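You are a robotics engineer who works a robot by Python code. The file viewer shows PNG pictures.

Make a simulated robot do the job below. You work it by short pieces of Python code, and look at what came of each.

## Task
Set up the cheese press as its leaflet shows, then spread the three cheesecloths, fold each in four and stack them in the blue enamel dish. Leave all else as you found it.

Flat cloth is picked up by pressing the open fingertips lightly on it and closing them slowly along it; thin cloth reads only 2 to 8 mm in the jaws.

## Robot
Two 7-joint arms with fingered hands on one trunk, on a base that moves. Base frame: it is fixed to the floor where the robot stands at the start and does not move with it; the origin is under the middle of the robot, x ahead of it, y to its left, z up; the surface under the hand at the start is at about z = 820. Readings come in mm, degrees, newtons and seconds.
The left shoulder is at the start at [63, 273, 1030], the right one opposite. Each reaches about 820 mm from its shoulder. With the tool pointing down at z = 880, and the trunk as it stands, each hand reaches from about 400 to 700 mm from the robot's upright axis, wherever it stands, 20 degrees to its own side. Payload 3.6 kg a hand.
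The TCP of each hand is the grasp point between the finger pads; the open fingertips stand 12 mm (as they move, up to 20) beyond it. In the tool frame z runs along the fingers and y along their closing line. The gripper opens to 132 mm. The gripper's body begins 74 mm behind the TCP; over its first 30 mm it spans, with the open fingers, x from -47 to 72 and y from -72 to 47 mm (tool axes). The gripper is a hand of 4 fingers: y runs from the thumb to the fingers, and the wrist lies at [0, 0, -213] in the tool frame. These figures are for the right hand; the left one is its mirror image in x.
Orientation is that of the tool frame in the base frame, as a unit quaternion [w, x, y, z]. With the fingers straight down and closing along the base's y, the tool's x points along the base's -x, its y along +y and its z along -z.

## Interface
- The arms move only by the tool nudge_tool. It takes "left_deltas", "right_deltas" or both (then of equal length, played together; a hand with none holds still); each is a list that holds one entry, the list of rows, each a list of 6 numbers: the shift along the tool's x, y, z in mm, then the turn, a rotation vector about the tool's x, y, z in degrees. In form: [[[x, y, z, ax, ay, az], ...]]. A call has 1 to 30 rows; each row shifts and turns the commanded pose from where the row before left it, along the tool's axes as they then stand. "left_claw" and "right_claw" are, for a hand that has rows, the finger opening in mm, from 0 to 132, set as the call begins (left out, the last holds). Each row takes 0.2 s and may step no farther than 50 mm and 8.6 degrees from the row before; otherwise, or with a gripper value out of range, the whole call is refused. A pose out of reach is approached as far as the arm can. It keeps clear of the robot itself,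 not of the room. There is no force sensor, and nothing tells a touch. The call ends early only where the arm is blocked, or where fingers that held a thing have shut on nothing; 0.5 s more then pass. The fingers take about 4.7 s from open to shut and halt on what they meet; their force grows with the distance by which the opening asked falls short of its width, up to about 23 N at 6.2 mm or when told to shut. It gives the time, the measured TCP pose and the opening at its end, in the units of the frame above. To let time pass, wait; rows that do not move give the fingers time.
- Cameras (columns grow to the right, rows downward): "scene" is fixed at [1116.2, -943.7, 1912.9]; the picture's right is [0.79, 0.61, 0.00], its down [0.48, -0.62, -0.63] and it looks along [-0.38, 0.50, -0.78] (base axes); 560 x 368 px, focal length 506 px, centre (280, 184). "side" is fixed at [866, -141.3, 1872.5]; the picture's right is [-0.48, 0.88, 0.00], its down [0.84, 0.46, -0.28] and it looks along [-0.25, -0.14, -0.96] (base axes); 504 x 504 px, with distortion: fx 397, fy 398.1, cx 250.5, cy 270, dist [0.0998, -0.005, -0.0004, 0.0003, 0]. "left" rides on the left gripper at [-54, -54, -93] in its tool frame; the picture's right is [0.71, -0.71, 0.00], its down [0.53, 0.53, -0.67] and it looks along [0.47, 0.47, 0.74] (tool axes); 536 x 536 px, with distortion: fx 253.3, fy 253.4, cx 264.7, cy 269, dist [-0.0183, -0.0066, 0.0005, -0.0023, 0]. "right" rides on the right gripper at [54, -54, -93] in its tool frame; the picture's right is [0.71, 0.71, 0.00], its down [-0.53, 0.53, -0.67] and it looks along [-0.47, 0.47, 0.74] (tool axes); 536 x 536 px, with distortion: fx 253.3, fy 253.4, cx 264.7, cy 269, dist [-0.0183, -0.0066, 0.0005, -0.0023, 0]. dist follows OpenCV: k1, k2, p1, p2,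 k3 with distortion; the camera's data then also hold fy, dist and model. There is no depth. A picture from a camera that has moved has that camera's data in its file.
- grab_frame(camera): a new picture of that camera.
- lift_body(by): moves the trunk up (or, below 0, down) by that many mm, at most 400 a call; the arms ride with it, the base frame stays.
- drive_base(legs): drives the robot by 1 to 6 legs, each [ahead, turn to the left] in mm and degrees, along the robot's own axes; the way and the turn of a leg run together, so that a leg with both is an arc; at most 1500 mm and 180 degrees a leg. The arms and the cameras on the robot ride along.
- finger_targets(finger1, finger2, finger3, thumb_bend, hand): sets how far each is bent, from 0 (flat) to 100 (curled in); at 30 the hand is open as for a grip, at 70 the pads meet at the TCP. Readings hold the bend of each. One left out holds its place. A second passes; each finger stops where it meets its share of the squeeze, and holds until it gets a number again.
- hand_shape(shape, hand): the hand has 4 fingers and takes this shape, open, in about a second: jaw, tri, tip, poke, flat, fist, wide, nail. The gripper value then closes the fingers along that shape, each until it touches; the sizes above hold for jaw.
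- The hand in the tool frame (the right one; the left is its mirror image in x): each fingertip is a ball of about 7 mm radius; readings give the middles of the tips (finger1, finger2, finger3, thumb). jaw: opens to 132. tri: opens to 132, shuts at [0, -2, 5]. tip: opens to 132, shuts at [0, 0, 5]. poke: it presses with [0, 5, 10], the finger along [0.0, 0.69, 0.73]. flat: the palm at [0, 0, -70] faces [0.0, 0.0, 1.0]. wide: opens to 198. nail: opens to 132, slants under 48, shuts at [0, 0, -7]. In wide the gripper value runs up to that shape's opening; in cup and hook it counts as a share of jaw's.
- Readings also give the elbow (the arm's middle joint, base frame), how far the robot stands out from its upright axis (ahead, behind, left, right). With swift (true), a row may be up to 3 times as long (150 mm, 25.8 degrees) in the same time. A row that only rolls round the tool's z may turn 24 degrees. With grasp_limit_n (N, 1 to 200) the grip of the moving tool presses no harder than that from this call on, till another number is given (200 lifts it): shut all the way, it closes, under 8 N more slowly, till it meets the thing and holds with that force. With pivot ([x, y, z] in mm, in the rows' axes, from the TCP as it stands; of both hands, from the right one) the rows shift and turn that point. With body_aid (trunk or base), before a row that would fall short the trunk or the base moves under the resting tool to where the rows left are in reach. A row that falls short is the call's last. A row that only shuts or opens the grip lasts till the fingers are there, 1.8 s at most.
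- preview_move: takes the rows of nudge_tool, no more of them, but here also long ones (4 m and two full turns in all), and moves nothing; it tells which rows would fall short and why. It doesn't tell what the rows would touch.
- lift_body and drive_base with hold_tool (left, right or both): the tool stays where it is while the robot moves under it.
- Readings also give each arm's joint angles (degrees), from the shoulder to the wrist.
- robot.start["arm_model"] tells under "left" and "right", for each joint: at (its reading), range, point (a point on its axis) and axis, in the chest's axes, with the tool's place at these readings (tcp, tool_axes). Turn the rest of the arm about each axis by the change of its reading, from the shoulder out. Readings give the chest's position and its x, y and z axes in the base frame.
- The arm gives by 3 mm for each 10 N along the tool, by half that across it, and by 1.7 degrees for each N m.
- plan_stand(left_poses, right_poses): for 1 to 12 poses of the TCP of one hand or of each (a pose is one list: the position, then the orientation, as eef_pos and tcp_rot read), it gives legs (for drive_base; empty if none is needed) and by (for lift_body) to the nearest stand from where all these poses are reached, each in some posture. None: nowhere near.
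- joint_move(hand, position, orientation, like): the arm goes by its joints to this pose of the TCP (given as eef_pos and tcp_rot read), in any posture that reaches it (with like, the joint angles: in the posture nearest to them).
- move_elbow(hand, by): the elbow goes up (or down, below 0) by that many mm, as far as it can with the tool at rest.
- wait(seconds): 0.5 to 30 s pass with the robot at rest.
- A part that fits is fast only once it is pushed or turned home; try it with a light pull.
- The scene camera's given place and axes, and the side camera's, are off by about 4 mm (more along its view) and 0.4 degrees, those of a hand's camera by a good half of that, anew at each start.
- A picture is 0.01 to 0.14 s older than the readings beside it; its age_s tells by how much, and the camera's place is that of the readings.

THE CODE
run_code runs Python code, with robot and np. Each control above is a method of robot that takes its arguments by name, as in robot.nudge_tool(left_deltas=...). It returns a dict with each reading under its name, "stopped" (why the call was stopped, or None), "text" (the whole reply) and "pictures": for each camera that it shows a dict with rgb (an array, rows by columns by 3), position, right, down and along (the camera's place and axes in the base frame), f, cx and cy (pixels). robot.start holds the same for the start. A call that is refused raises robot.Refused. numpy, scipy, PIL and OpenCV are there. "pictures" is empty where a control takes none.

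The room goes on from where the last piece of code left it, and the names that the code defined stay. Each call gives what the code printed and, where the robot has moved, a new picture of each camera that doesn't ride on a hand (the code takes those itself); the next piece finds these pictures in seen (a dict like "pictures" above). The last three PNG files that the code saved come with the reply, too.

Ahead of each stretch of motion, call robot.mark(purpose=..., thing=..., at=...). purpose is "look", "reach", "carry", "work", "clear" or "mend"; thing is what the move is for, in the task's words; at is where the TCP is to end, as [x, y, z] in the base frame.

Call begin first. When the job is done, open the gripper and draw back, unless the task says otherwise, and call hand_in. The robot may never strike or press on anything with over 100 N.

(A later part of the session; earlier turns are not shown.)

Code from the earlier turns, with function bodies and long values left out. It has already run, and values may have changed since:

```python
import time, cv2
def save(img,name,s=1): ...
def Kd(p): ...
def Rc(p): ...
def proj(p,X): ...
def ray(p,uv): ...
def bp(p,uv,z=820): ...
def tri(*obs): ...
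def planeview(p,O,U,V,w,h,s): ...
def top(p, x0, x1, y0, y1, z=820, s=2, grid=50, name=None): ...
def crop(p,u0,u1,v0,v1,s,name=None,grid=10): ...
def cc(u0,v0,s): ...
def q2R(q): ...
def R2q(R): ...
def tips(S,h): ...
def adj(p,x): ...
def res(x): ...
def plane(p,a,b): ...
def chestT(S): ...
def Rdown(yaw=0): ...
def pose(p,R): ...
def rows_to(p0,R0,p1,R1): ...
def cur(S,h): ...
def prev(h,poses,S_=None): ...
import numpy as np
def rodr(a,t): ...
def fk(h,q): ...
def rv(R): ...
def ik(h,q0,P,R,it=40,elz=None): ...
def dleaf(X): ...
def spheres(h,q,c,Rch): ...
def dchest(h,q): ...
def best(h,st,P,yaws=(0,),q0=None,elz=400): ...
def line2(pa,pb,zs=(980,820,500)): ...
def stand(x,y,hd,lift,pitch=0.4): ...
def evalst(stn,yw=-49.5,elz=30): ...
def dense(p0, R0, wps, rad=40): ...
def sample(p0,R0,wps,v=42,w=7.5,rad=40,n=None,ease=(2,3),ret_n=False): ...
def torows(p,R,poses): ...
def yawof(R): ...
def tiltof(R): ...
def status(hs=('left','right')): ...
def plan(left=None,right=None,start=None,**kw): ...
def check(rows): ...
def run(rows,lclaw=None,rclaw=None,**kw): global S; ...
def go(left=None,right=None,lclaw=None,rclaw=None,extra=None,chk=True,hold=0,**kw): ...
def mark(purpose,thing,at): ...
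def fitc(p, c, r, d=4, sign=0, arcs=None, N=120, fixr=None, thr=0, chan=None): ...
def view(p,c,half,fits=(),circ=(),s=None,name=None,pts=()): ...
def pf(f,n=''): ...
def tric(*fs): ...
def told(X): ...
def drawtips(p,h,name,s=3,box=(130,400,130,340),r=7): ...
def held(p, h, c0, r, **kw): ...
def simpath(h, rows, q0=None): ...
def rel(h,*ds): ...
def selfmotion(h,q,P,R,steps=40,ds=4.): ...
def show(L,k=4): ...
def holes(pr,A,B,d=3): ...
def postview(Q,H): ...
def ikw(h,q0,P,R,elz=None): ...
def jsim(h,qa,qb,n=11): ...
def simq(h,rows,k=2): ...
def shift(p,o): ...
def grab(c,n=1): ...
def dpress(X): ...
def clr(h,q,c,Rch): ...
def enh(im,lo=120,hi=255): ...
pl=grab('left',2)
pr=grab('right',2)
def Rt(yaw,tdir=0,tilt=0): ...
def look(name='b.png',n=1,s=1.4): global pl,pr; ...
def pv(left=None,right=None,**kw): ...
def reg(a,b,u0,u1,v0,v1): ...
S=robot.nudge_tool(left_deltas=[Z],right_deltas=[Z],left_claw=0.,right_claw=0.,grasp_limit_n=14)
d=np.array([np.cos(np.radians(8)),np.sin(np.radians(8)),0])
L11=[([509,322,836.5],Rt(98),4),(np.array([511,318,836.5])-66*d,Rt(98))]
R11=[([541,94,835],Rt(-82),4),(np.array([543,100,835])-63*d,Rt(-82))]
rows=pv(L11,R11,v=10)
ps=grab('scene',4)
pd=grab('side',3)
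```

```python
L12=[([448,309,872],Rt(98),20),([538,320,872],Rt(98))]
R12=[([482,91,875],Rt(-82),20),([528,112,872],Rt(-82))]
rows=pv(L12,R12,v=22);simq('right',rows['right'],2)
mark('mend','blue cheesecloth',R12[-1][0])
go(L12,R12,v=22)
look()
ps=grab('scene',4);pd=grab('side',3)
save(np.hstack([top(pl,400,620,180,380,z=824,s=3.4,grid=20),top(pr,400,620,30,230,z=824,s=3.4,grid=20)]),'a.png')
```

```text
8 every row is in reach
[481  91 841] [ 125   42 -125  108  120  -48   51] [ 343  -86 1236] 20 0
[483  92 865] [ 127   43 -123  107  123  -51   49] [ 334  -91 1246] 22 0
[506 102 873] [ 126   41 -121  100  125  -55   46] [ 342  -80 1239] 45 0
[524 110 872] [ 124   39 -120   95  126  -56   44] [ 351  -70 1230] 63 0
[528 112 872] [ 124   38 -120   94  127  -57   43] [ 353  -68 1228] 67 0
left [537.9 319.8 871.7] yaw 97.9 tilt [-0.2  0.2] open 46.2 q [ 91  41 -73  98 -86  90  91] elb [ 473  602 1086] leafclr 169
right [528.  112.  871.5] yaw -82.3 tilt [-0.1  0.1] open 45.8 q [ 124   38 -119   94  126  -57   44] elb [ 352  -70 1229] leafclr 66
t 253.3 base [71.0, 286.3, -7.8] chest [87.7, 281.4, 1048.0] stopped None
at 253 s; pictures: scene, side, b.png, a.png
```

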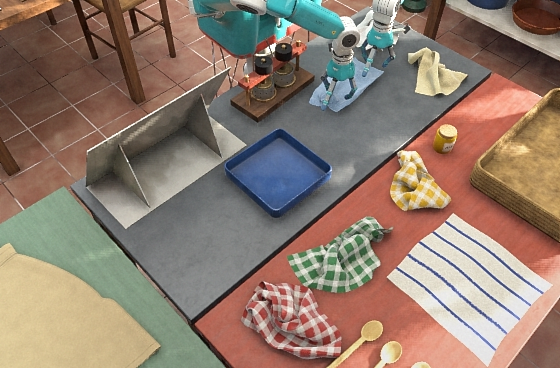

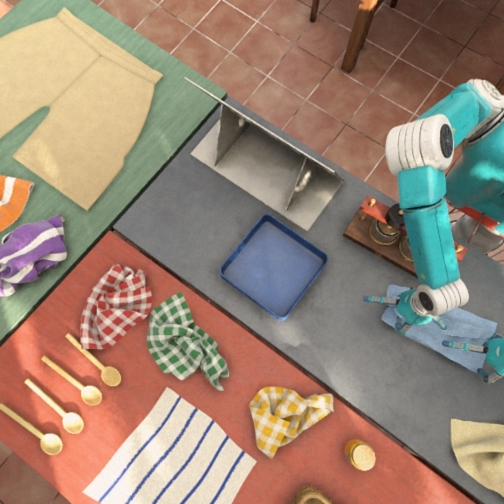

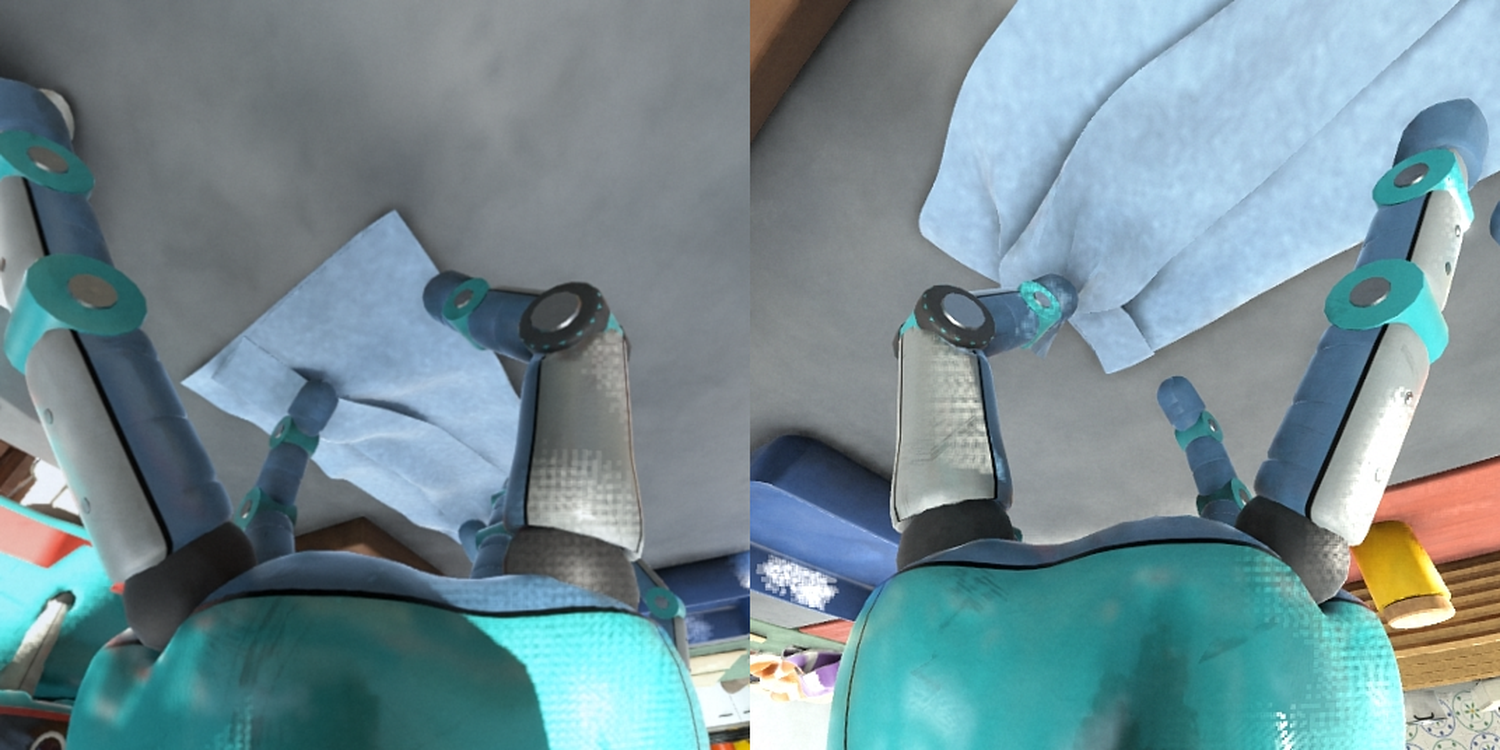

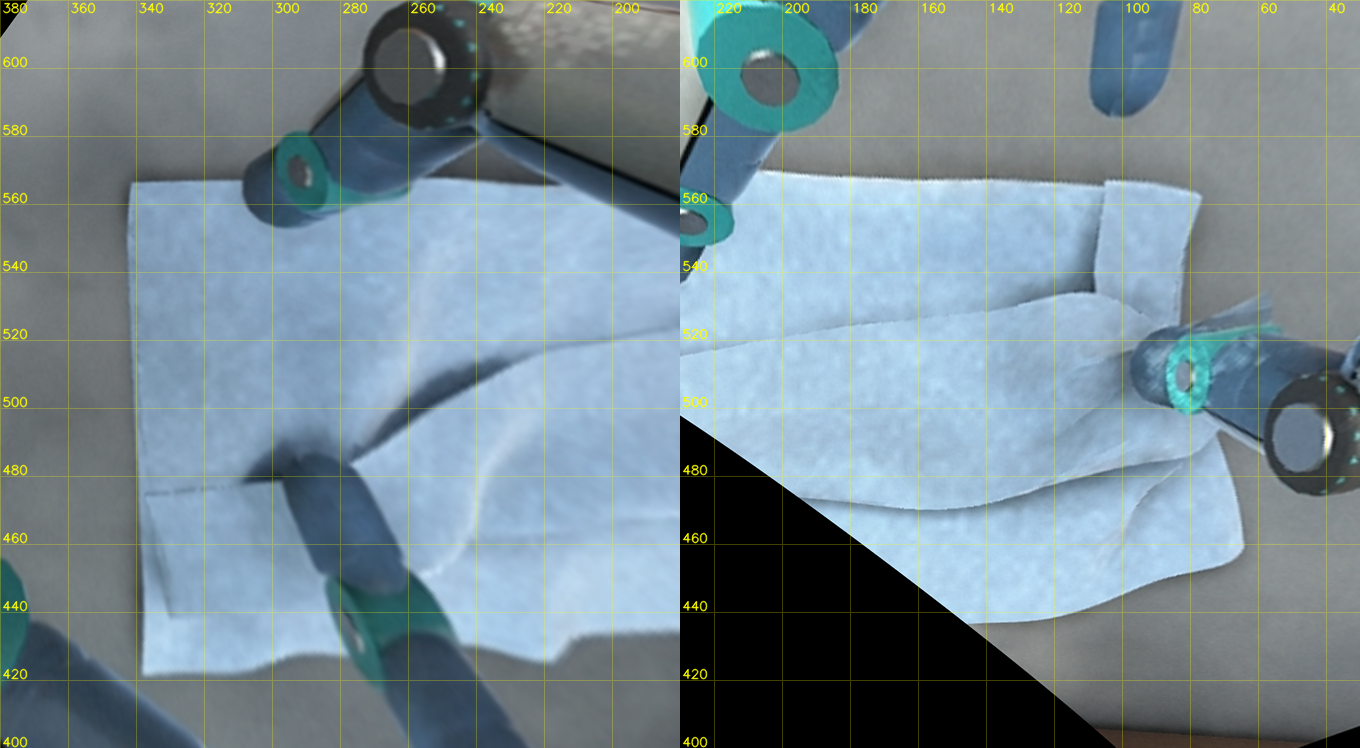

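```python
def lrows(h,d,n):
    R=cur(S,h)[1];v=R.T@np.array(d,float)/n
    return [[float(v[0]),float(v[1]),float(v[2]),0.,0.,0.] for i in range(n)]
def claw(dl=None,dr=None,lc=None,rc=None,n=7,hold=2,**kw):
    global S
    a={}
    if dl is not None: a['left_deltas']=[lrows('left',dl,n)+[[0.]*6]*hold];a['left_claw']=float(lc)
    if dr is not None: a['right_deltas']=[lrows('right',dr,n)+[[0.]*6]*hold];a['right_claw']=float(rc)
    S=robot.nudge_tool(**a,**kw);status([h for h,d in(('left',dl),('right',dr)) if d is not None])
L13=[([544,317,858],Rt(91),8),([544,317,832.5],Rt(91))]
R13=[([552,138,858],Rt(0),8),([552,138,832],Rt(0))]
rows=pv(L13,R13,w=8.3);simq('right',rows['right'],2)
mark('mend','blue cheesecloth',R13[-1][0])
go(L13,R13,w=8.3,lclaw=40,rclaw=40)
look();print(tips(S,'left'),tips(S,'right'))
```

```text
13 every row is in reach
[529 113 871] [ 123   38 -119   94  126  -57   41] [ 354  -69 1225] 66 0
[533 117 869] [ 121   38 -116   92  124  -59   27] [ 359  -71 1216] 61 0
[538 123 866] [ 118   37 -113   91  122  -61   12] [ 364  -72 1205] 62 0
[542 128 863] [ 116   37 -111   89  119  -63   -3] [ 369  -71 1195] 68 0
[547 133 861] [ 114   36 -108   87  118  -65  -19] [ 373  -70 1185] 78 0
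[550 136 858] [ 113   35 -106   86  116  -66  -33] [ 377  -70 1176] 72 0
[552 138 832] [ 110   34 -107   85  114  -64  -34] [ 383  -66 1161] 67 0
left [543.4 317.3 834.7] yaw 91.3 tilt [ 0.1 -0.2] open 39.5 q [ 88  40 -75  96 -90  87  83] elb [ 474  599 1065] leafclr 172
right [551.4 138.  834.2] yaw 0.3 tilt [-0.   0.1] open 38.9 q [ 110   34 -106   86  114  -65  -34] elb [ 382  -69 1161] leafclr 65
t 256.4 base [71.0, 286.3, -7.8] chest [87.3, 281.5, 1047.8] stopped None
[[541.92270314 412.93150242 843.99372574]
 [517.12056648 316.3846006  829.86539375]
 [545.37652983 225.14964769 841.59245232]
 [570.49049519 318.38780254 828.73495551]] [[455.10059339 137.60220198 844.1998022 ]
 [551.04397456 164.00847992 829.15200848]
 [646.09594464 138.95178648 842.40135179]
 [551.05357626 112.40791192 828.94880791]]
at 256 s; pictures: scene, side, b.png
```

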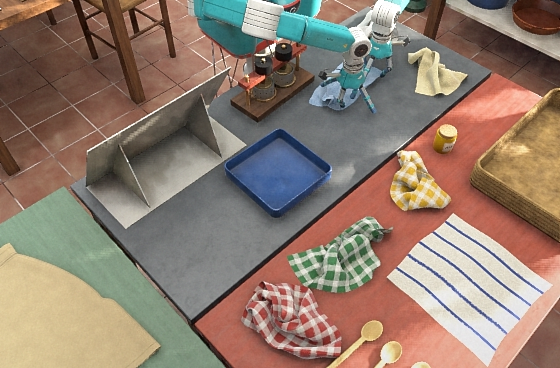

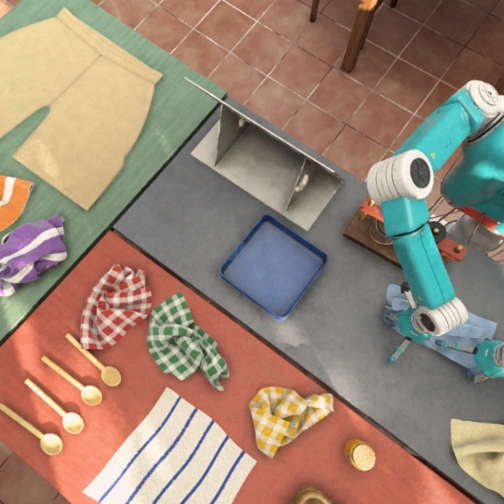

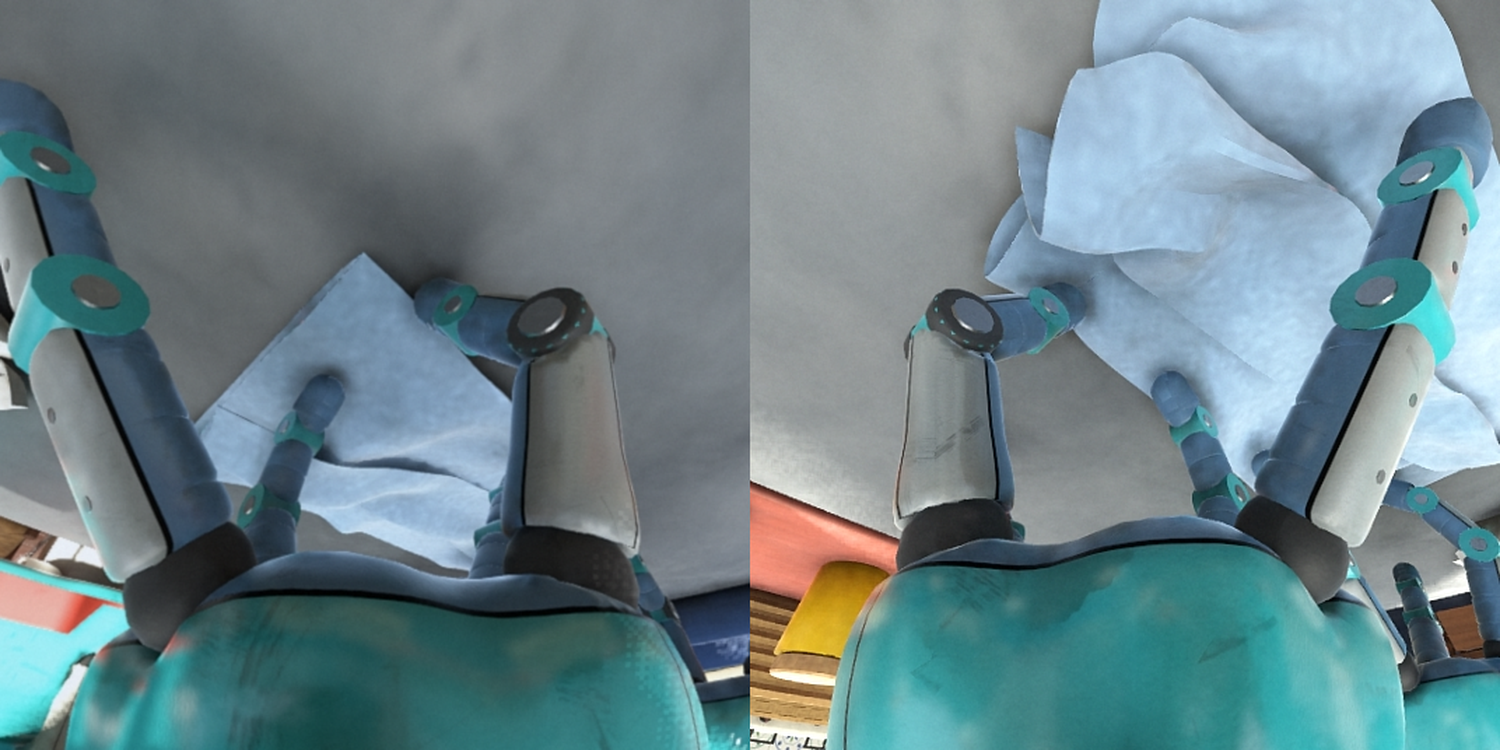

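```python
claw([-16,0,0],[0,17,0],0,0,n=7,hold=3,grasp_limit_n=14)
look()
```

```text
left [528.2 317.4 835.3] yaw 91.3 tilt [ 0.4 -0.2] open 0.5 q [ 88  40 -75 100 -90  87  87] elb [ 474  603 1066] leafclr 161
right [552.3 155.3 835.7] yaw 0.2 tilt [-0.   0.2] open 0.0 q [ 111   32 -106   84  115  -64  -33] elb [ 385  -53 1163] leafclr 79
t 258.9 base [71.0, 286.3, -7.8] chest [87.3, 281.2, 1047.2] stopped None
at 259 s; pictures: scene, side, b.png
```

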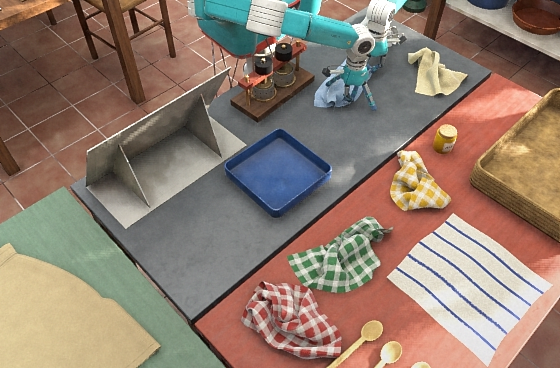

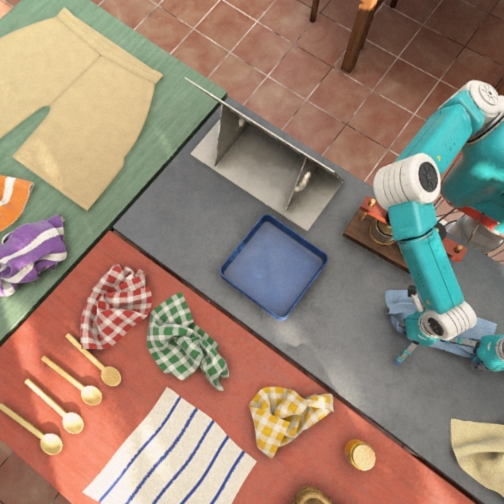

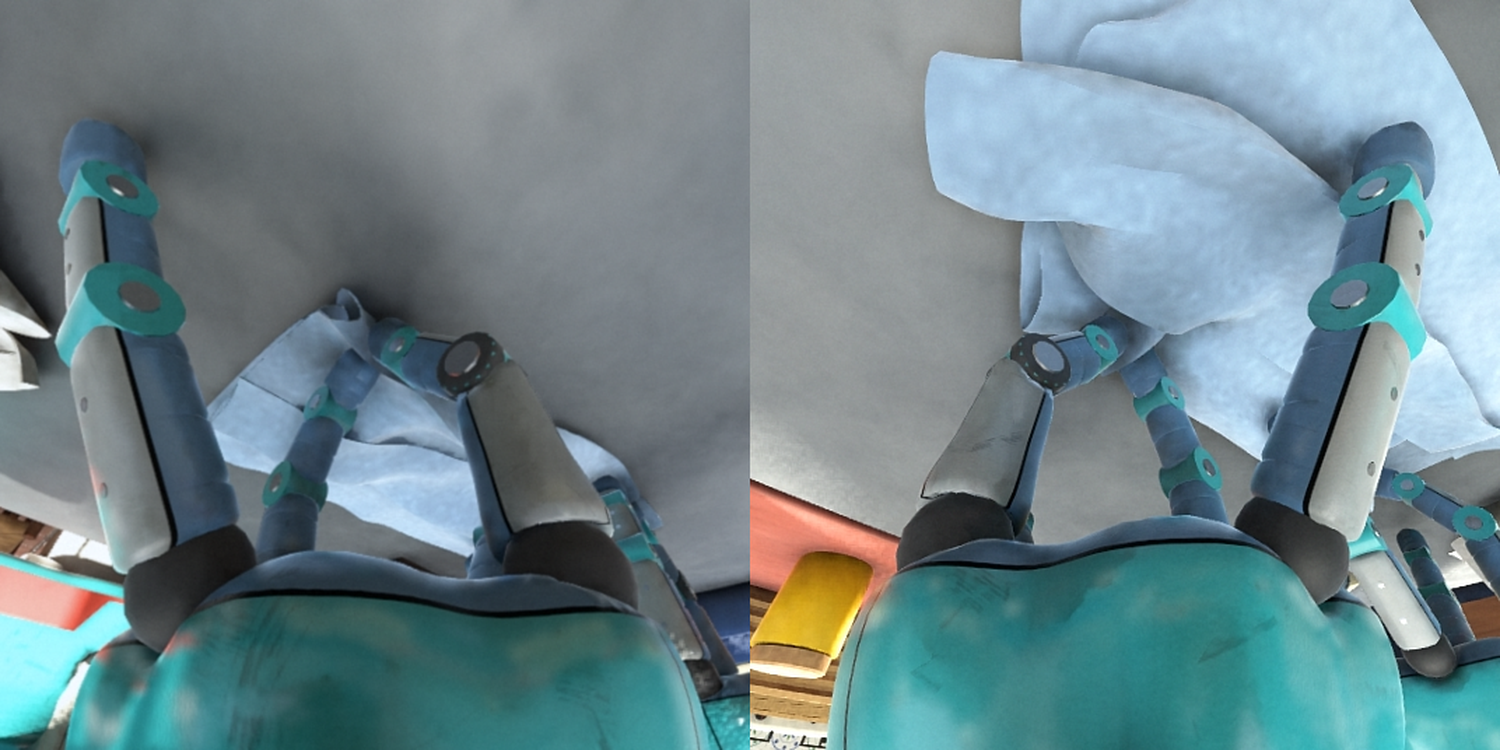

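```python
L14=[([522,317,900],Rt(91),30),([505,319,990],Rt(91,0,0))]
R14=[([542,155,905],Rt(0),30),([508,155,1008],Rt(0,0,0))]
rows=pv(L14,R14,v=28);simq('right',rows['right'],2)
mark('mend','blue cheesecloth',R14[-1][0])
go(L14,R14,v=28,hold=2)
look()
ps=grab('scene',4);pd=grab('side',3)
save(np.hstack([crop(ps,300,410,10,105,7,grid=0),cv2.resize(top(pd,380,700,20,380,s=2.08),(748,665))]),'a.png')
```

```text
9 every row is in reach
[551 155 846] [ 112   32 -106   84  116  -65  -33] [ 383  -54 1167] 81 0
[544 155 891] [ 116   35 -104   86  119  -69  -33] [ 372  -60 1193] 90 0
[530 155 942] [ 121   38 -102   88  122  -74  -33] [ 356  -67 1221] 94 0
[515 155 987] [ 125   40 -100   89  125  -78  -33] [ 341  -72 1244] 114 0
[ 508  155 1008] [127  41 -99  89 127 -80 -33] [ 334  -74 1253] 127 0
left [505.6 319.1 988.5] yaw 90.8 tilt [-0.2  0.1] open 0.3 q [101  44 -65 100 -74 100  88] elb [ 464  600 1148] leafclr 177
right [ 507.4  154.9 1004.7] yaw 0.2 tilt [ 0.1 -0.2] open 0.0 q [127  42 -98  90 126 -80 -32] elb [ 335  -75 1253] leafclr 125
t 261.2 base [71.0, 286.3, -7.8] chest [88.0, 281.4, 1047.7] stopped None
at 262 s; pictures: scene, side, b.png, a.png
```

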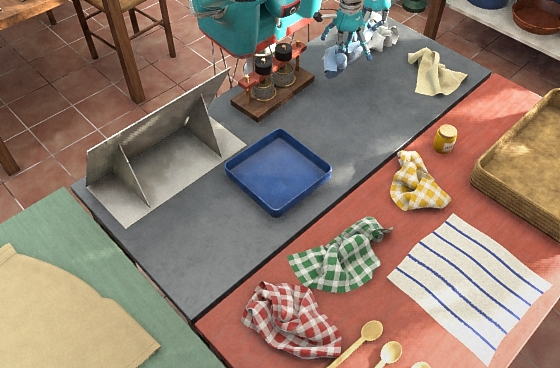

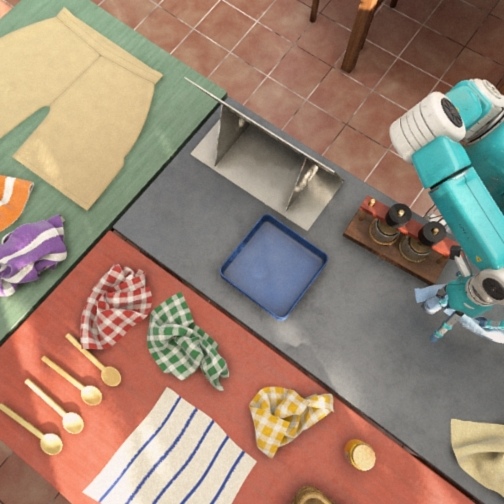

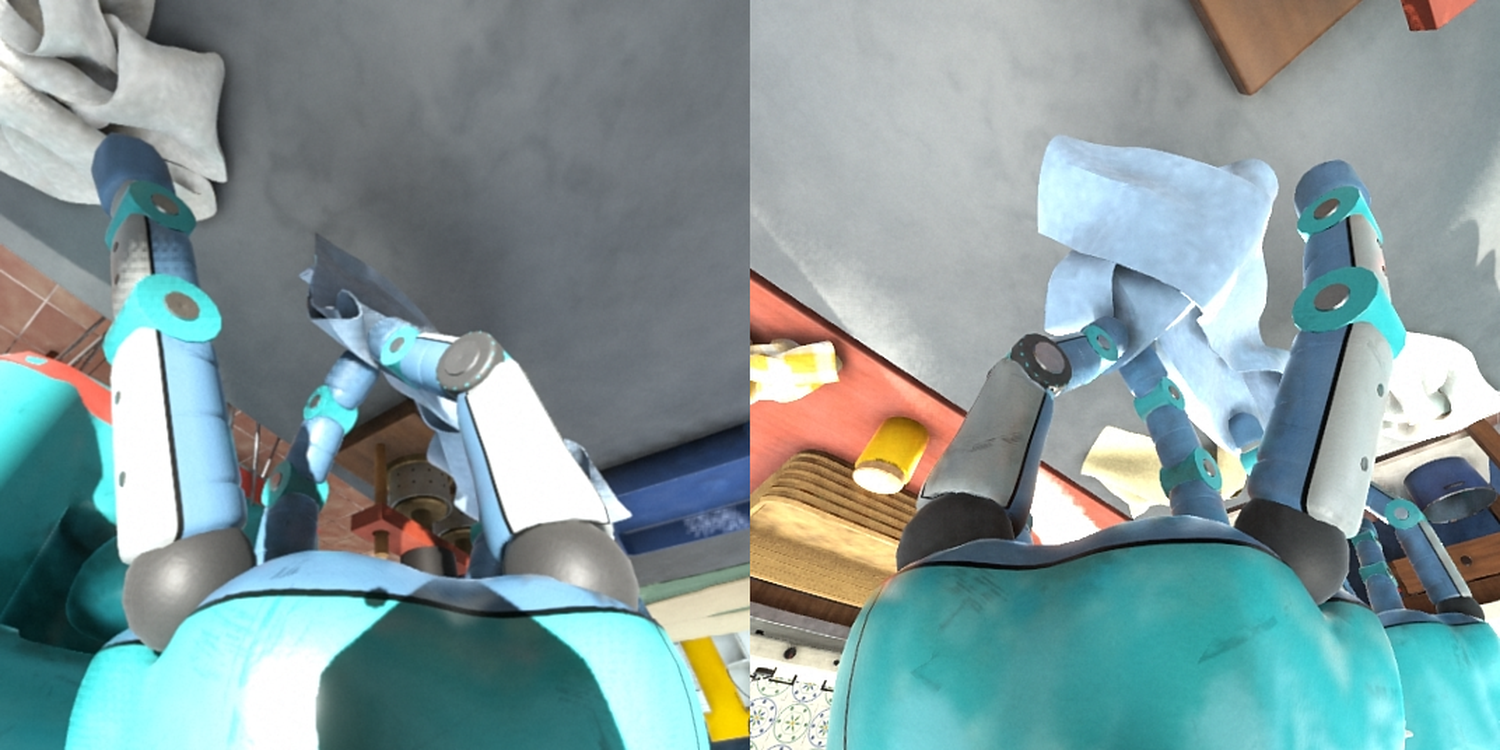

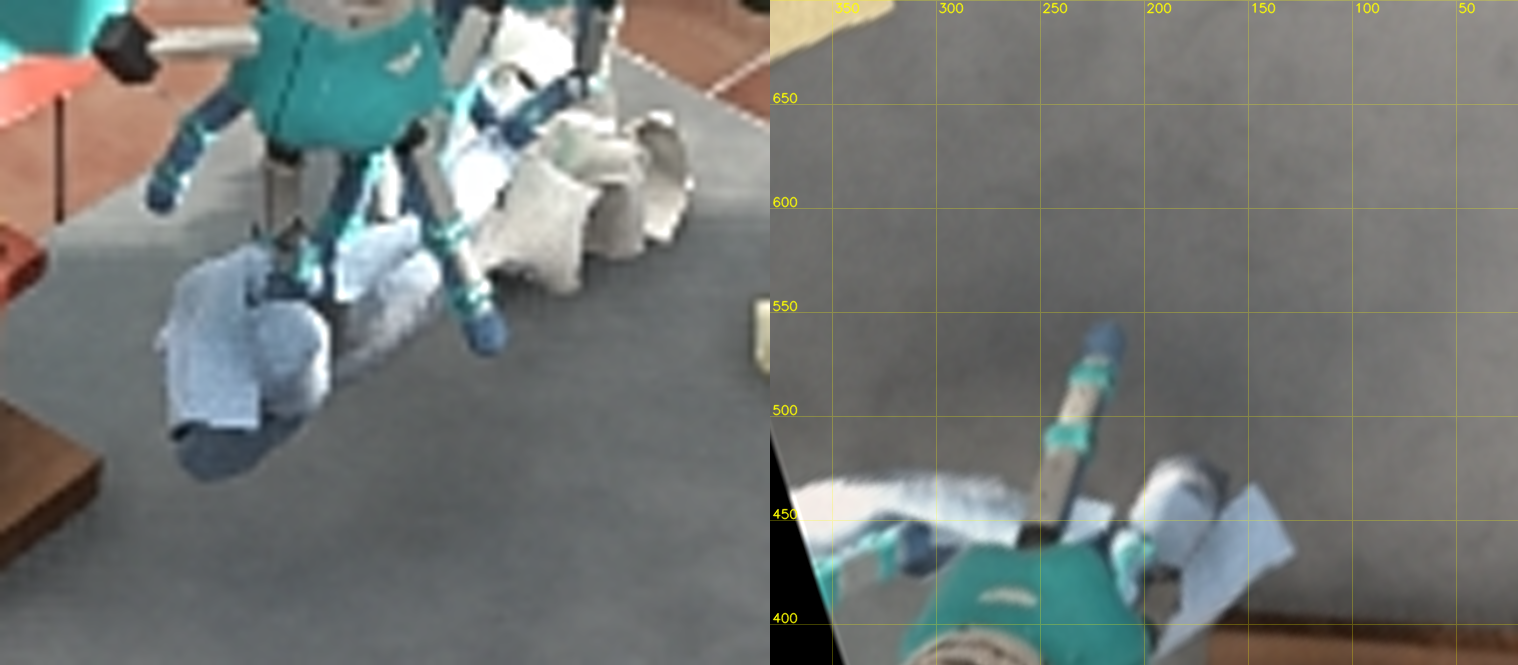

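```python
L15=[([545,322,1003],Rt(91,0,25))]
R15=[([560,152,1022],Rt(0,0,62))]
rows=pv(L15,R15,w=8.3);simq('right',rows['right'],2);simq('left',rows['left'],4)
```

```text
10 every row is in reach
[ 510  155 1006] [127  42 -99  92 124 -77 -30] [ 331  -78 1257] 121 0
[ 522  154 1009] [ 131   46 -102  102  112  -67  -21] [ 313  -87 1275] 104 0
[ 535  153 1014] [ 136   47 -107  113   93  -58   -5] [ 296  -88 1293] 84 0
[ 549  153 1018] [ 139   46 -112  122   69  -57   17] [ 291  -80 1301] 66 0
[ 558  152 1021] [ 138   44 -113  126   52  -63   31] [ 300  -73 1295] 59 0
[ 560  152 1022] [ 137   43 -114  126   48  -65   33] [ 303  -71 1293] 58 0
[508 319 989] [101  44 -65 100 -75  99  88] [ 464  600 1148] 176 0
[527 321 996] [104  46 -67 106 -85  97  91] [ 459  606 1160] 178 0
[ 544  322 1002] [105  47 -69 110 -94  96  94] [ 456  610 1168] 178 0
[ 545  322 1003] [105  47 -69 111 -95  96  95] [ 456  610 1168] 178 0
at 262 s; pictures: scene, side
```

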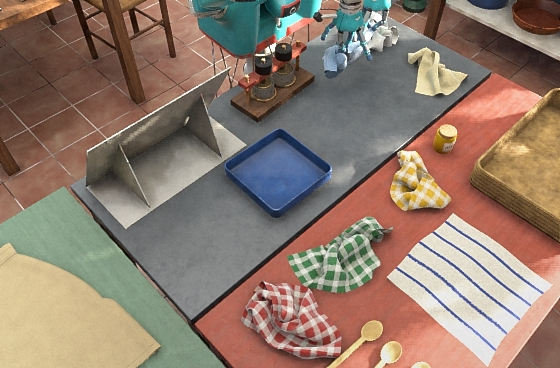

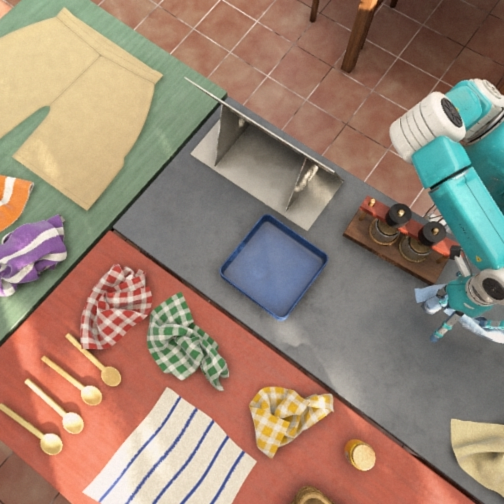

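```python
L15=[([552,322,1003],Rt(91,0,0))]
mark('mend','blue cheesecloth',R15[-1][0])
go(L15,R15,w=8.3,hold=3)
look()
ps=grab('scene',4);pd=grab('side',3)
save(np.hstack([crop(ps,310,420,10,105,7,grid=0),cv2.resize(top(pd,380,700,20,380,s=2.08),(748,665))]),'a.png')
```

```text
left [ 551.6  321.8 1002.7] yaw 90.6 tilt [-0.2 -0. ] open 0.3 q [102  42 -66  88 -76 102  79] elb [ 464  590 1151] leafclr 214
right [ 559.6  152.9 1022.4] yaw -0.5 tilt [62.   0.3] open 0.0 q [ 136   44 -112  127   49  -65   32] elb [ 304  -76 1289] leafclr 59
t 264.7 base [71.0, 286.3, -7.8] chest [87.9, 281.5, 1047.7] stopped None
at 265 s; pictures: scene, side, b.png, a.png
```

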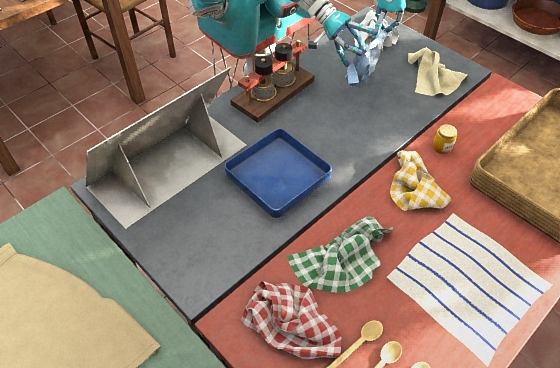

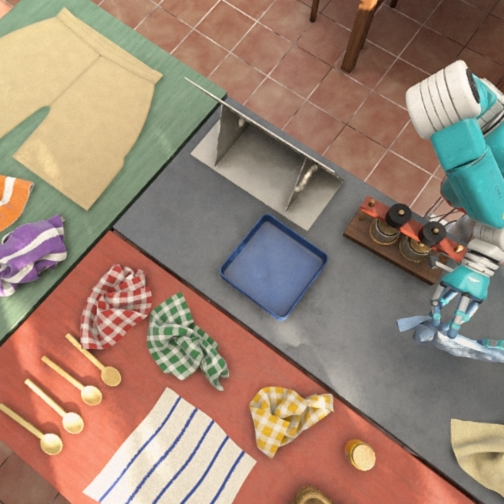

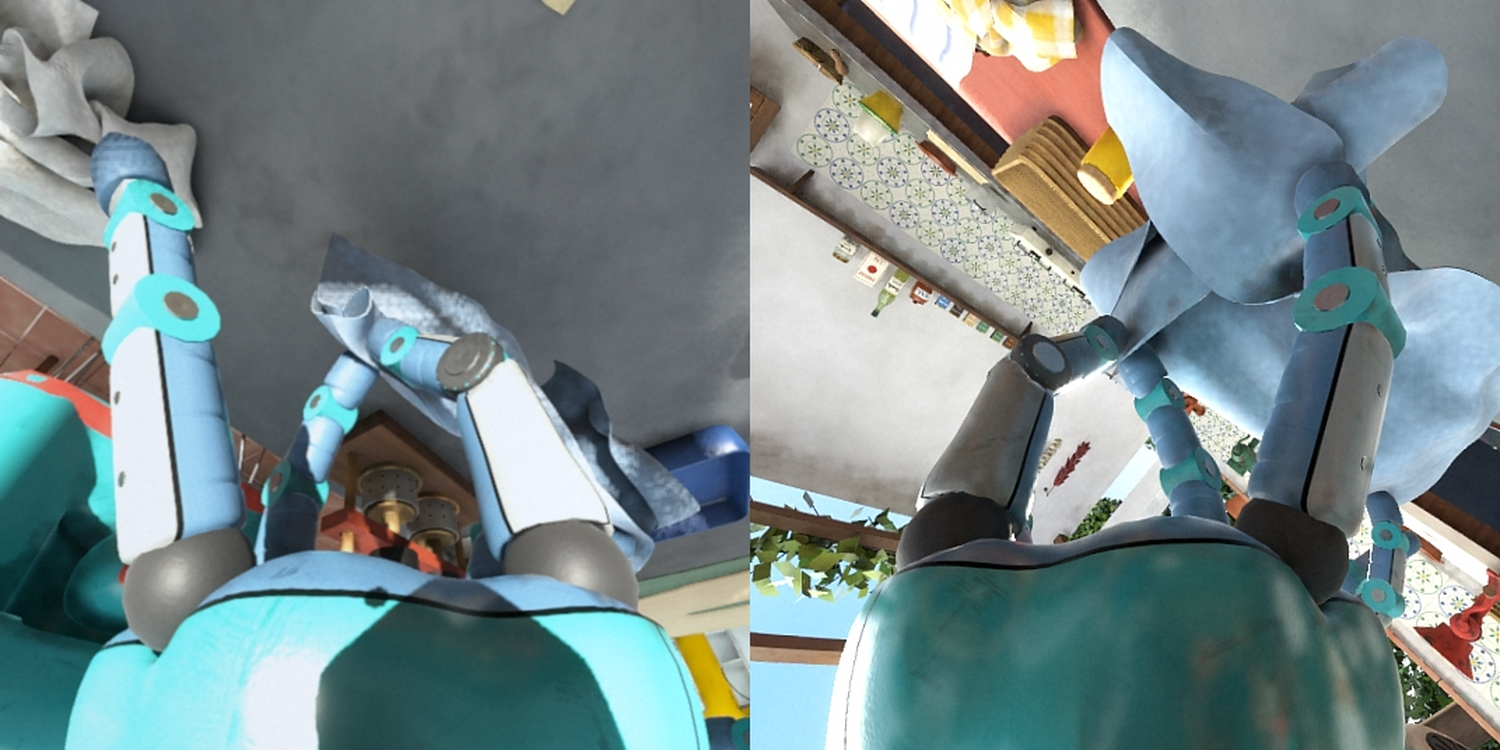

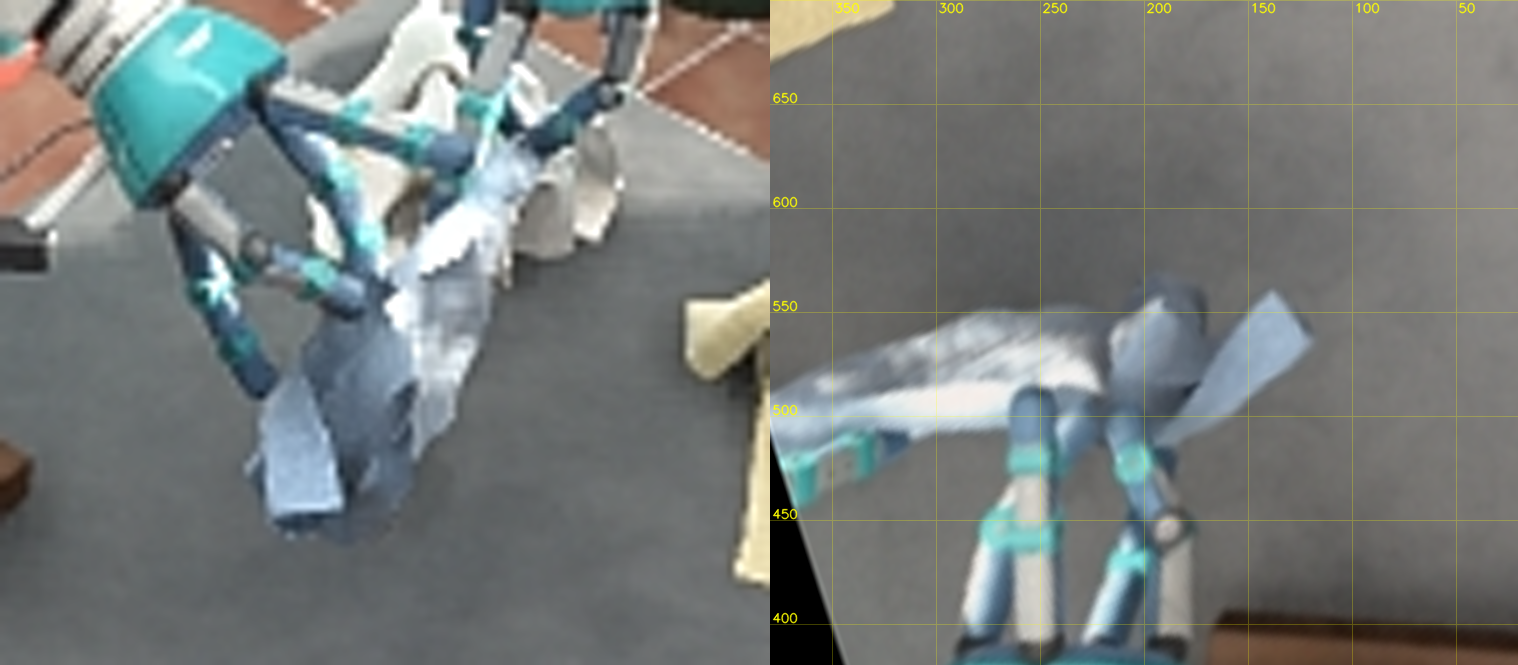

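```python
pr=grab('right',4);pl=grab('left',4);ps=grab('scene',10);pd=grab('side',8)
def gam(im,g=.6): return (255*(im/255.)**g).astype(np.uint8)
save(gam(crop(pr,200,536,0,400,2.6,grid=20),.75),'a.png')
save(gam(crop(pl,200,536,140,440,3.2,grid=20),.7),'b.png')
save(np.hstack([crop(ps,335,395,25,95,11,grid=5),cv2.resize(crop(pd,385,504,285,385,7,grid=10),(916,770))]),'c.png')
```

```text
at 265 s; pictures: a.png, b.png, c.png
```

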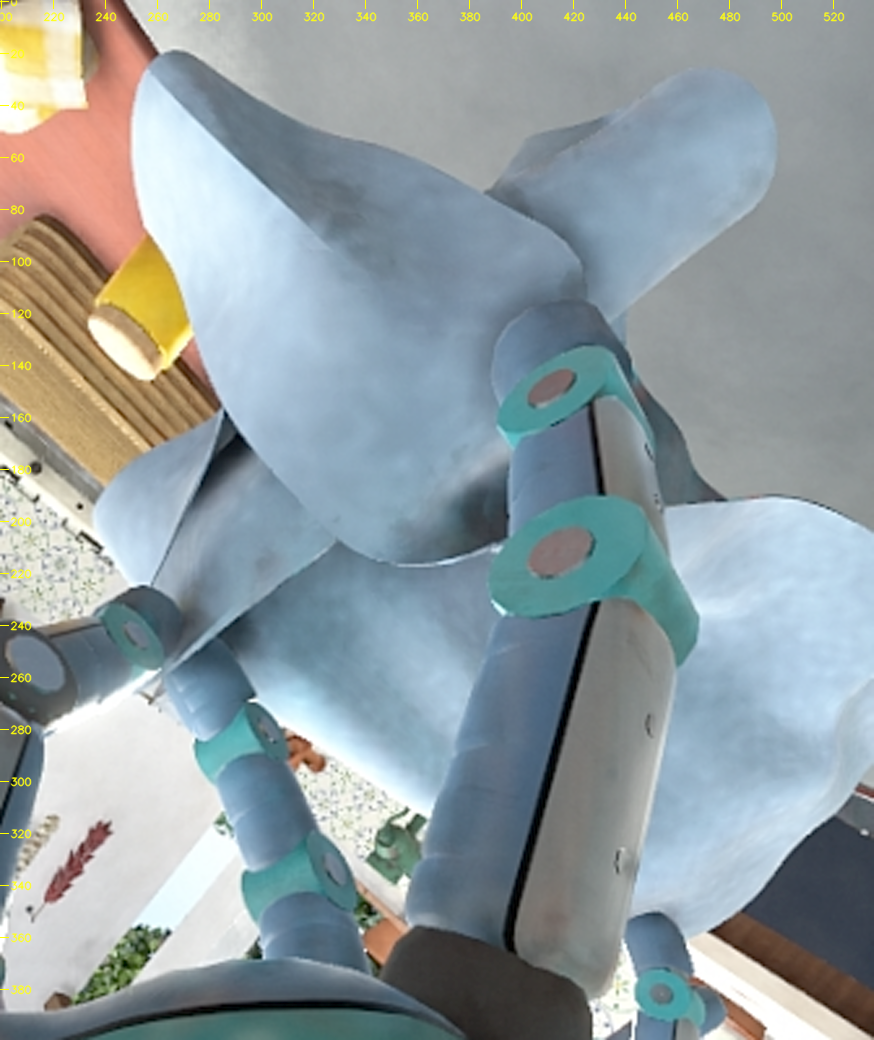

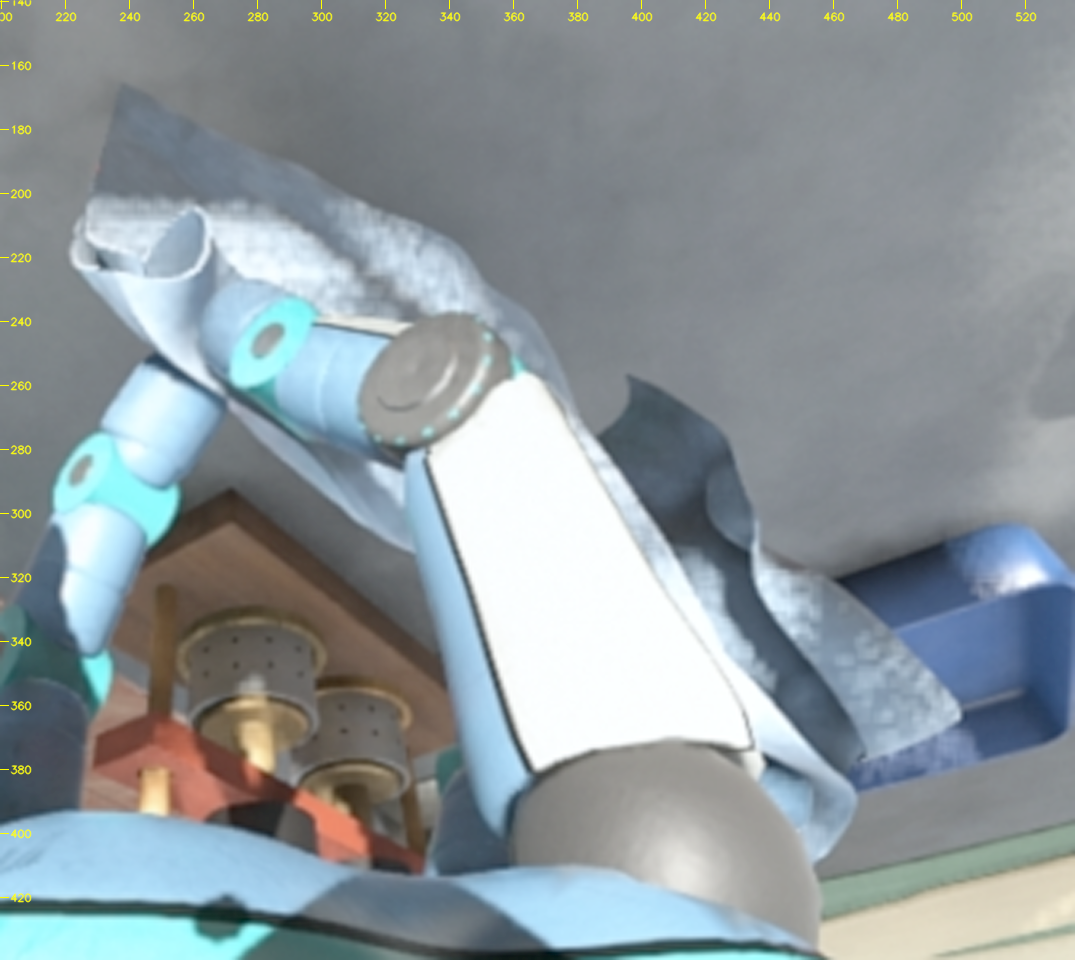

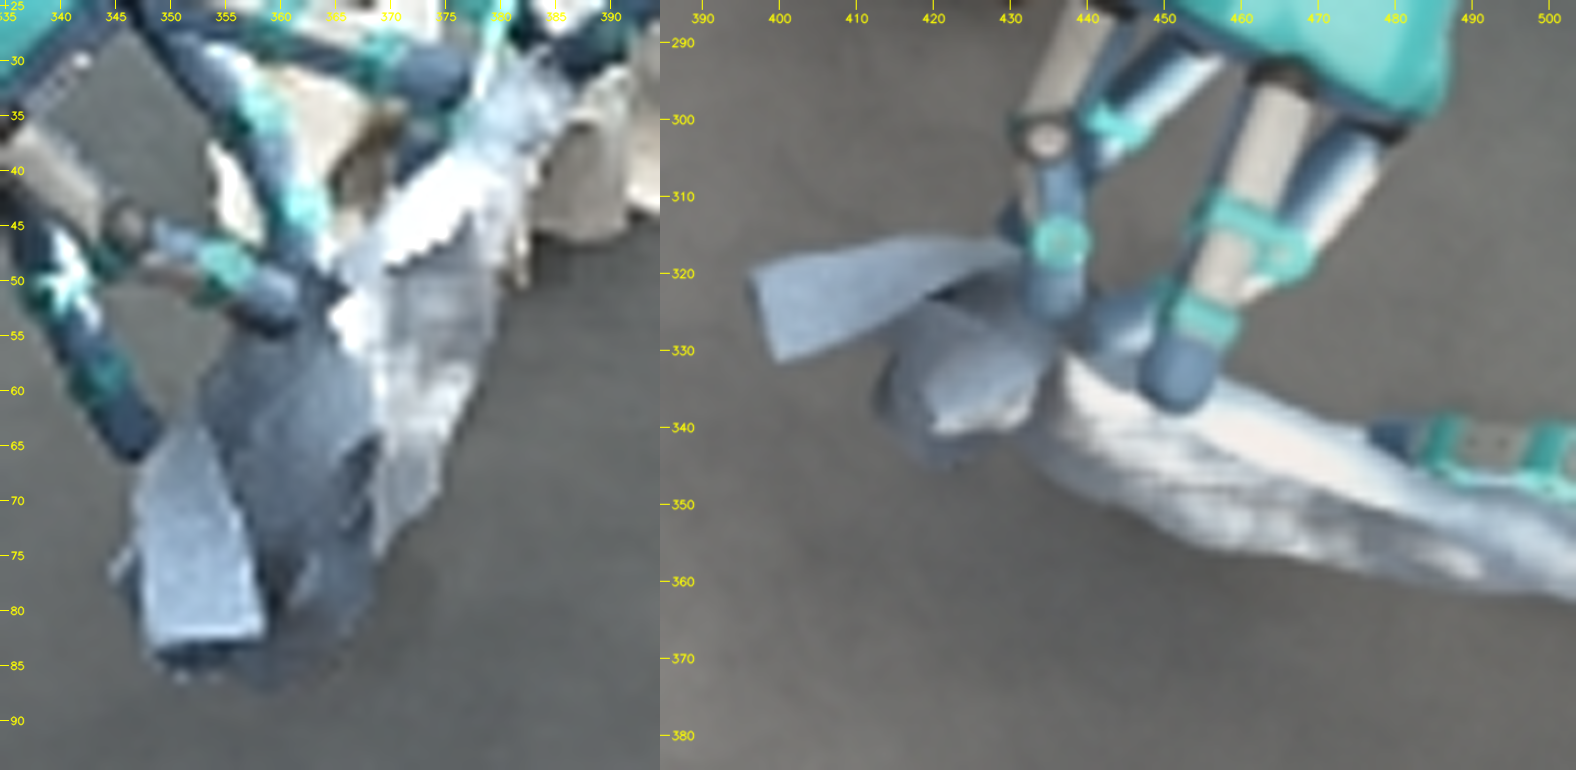

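```python
L16=[([552,345,1025],Rt(91),15),([560,430,1040],Rt(91))]
R16=[([575,155,1060],Rt(0,0,50),30),([640,175,1110],Rt(80,0,15))]
rows=pv(L16,R16,w=8.3);simq('right',rows['right'],2)
```

```text
14 every row is in reach
[ 564  153 1032] [ 137   45 -112  124   55  -62   26] [ 297  -78 1295] 71 0
[ 583  158 1064] [ 141   46 -111  111   80  -52   -3] [ 282  -78 1309] 130 0
[ 592  160 1073] [ 139   47 -109  103   94  -51  -33] [ 286  -84 1303] 171 0
[ 605  164 1083] [ 136   45 -105   93  106  -56  -63] [ 301  -80 1290] 168 0
[ 617  168 1092] [ 132   41 -100   80  114  -66  -89] [ 321  -62 1276] 160 0
[ 630  172 1102] [ 130   34  -97   63  118  -78 -112] [ 339  -28 1262] 151 0
[ 638  174 1109] [ 129   26  -96   49  120  -87 -128] [ 351    8 1249] 144 0
[ 640  175 1110] [ 129   25  -96   45  120  -89 -132] [ 352   17 1245] 142 0
at 265 s; pictures: scene, side
```

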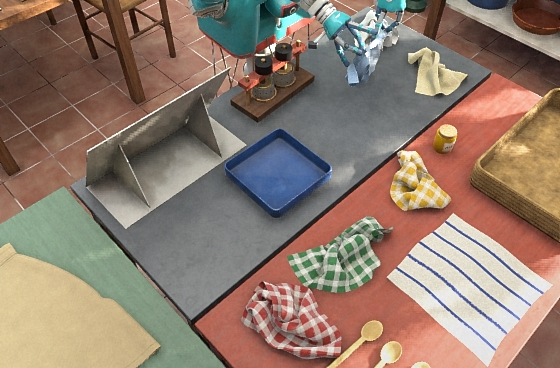

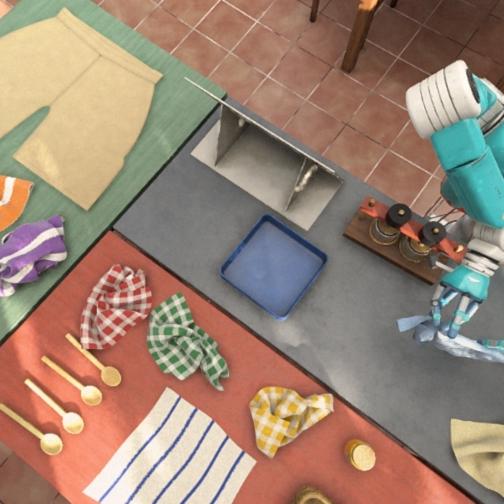

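```python
mark('mend','blue cheesecloth',[640,175,1100])
go([([590,322,1075],Rt(91))],[([598,155,1092],Rt(0,0,30))],w=8.3)
L16=[([590,330,1080],Rt(91),5),([590,360,1090],Rt(91),15),([590,430,1060],Rt(91))]
R16=[([640,175,1100],Rt(80,0,15))]
rows=plan(L16,R16,w=8.3)
rows['left']=[[0.]*6]*2+rows['left']+[[0.]*6]*3;rows['right']=[[0.]*6]*2+rows['right']+[[0.]*6]*3
print(check(rows));run(rows,lclaw=44);status()
look()
ps=grab('scene',4);pd=grab('side',3)
save(np.hstack([crop(ps,330,440,15,130,6,grid=0),cv2.resize(crop(pd,354,504,280,430,5,grid=0),(690,690))]),'a.png')
```

```text
left [ 590.5  322.6 1074.9] yaw 91.1 tilt [-0.   0.2] open 0.3 q [116  40 -75  69 -68 104  66] elb [ 445  560 1209] leafclr 278
right [ 598.3  154.8 1091.3] yaw -0.2 tilt [30.  -0.2] open 0.0 q [ 137   43 -104   87  109  -66  -29] elb [ 303  -64 1294] leafclr 169
t 266.7 base [71.0, 286.3, -7.8] chest [87.8, 281.4, 1047.0] stopped None
(True, 'every row is in reach')
left [ 589.6  430.1 1059.7] yaw 91.1 tilt [0.1 0.2] open 44.3 q [112  58 -78  84 -66 101  61] elb [ 424  659 1207] leafclr 332
right [ 639.9  174.8 1099.9] yaw 80.4 tilt [15.  -0.2] open 0.0 q [ 126   25  -91   48  114  -89 -130] elb [ 357    9 1238] leafclr 138
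t 270.9 base [71.0, 286.3, -7.8] chest [87.9, 281.3, 1048.3] stopped None
at 272 s; pictures: scene, side, b.png, a.png
```

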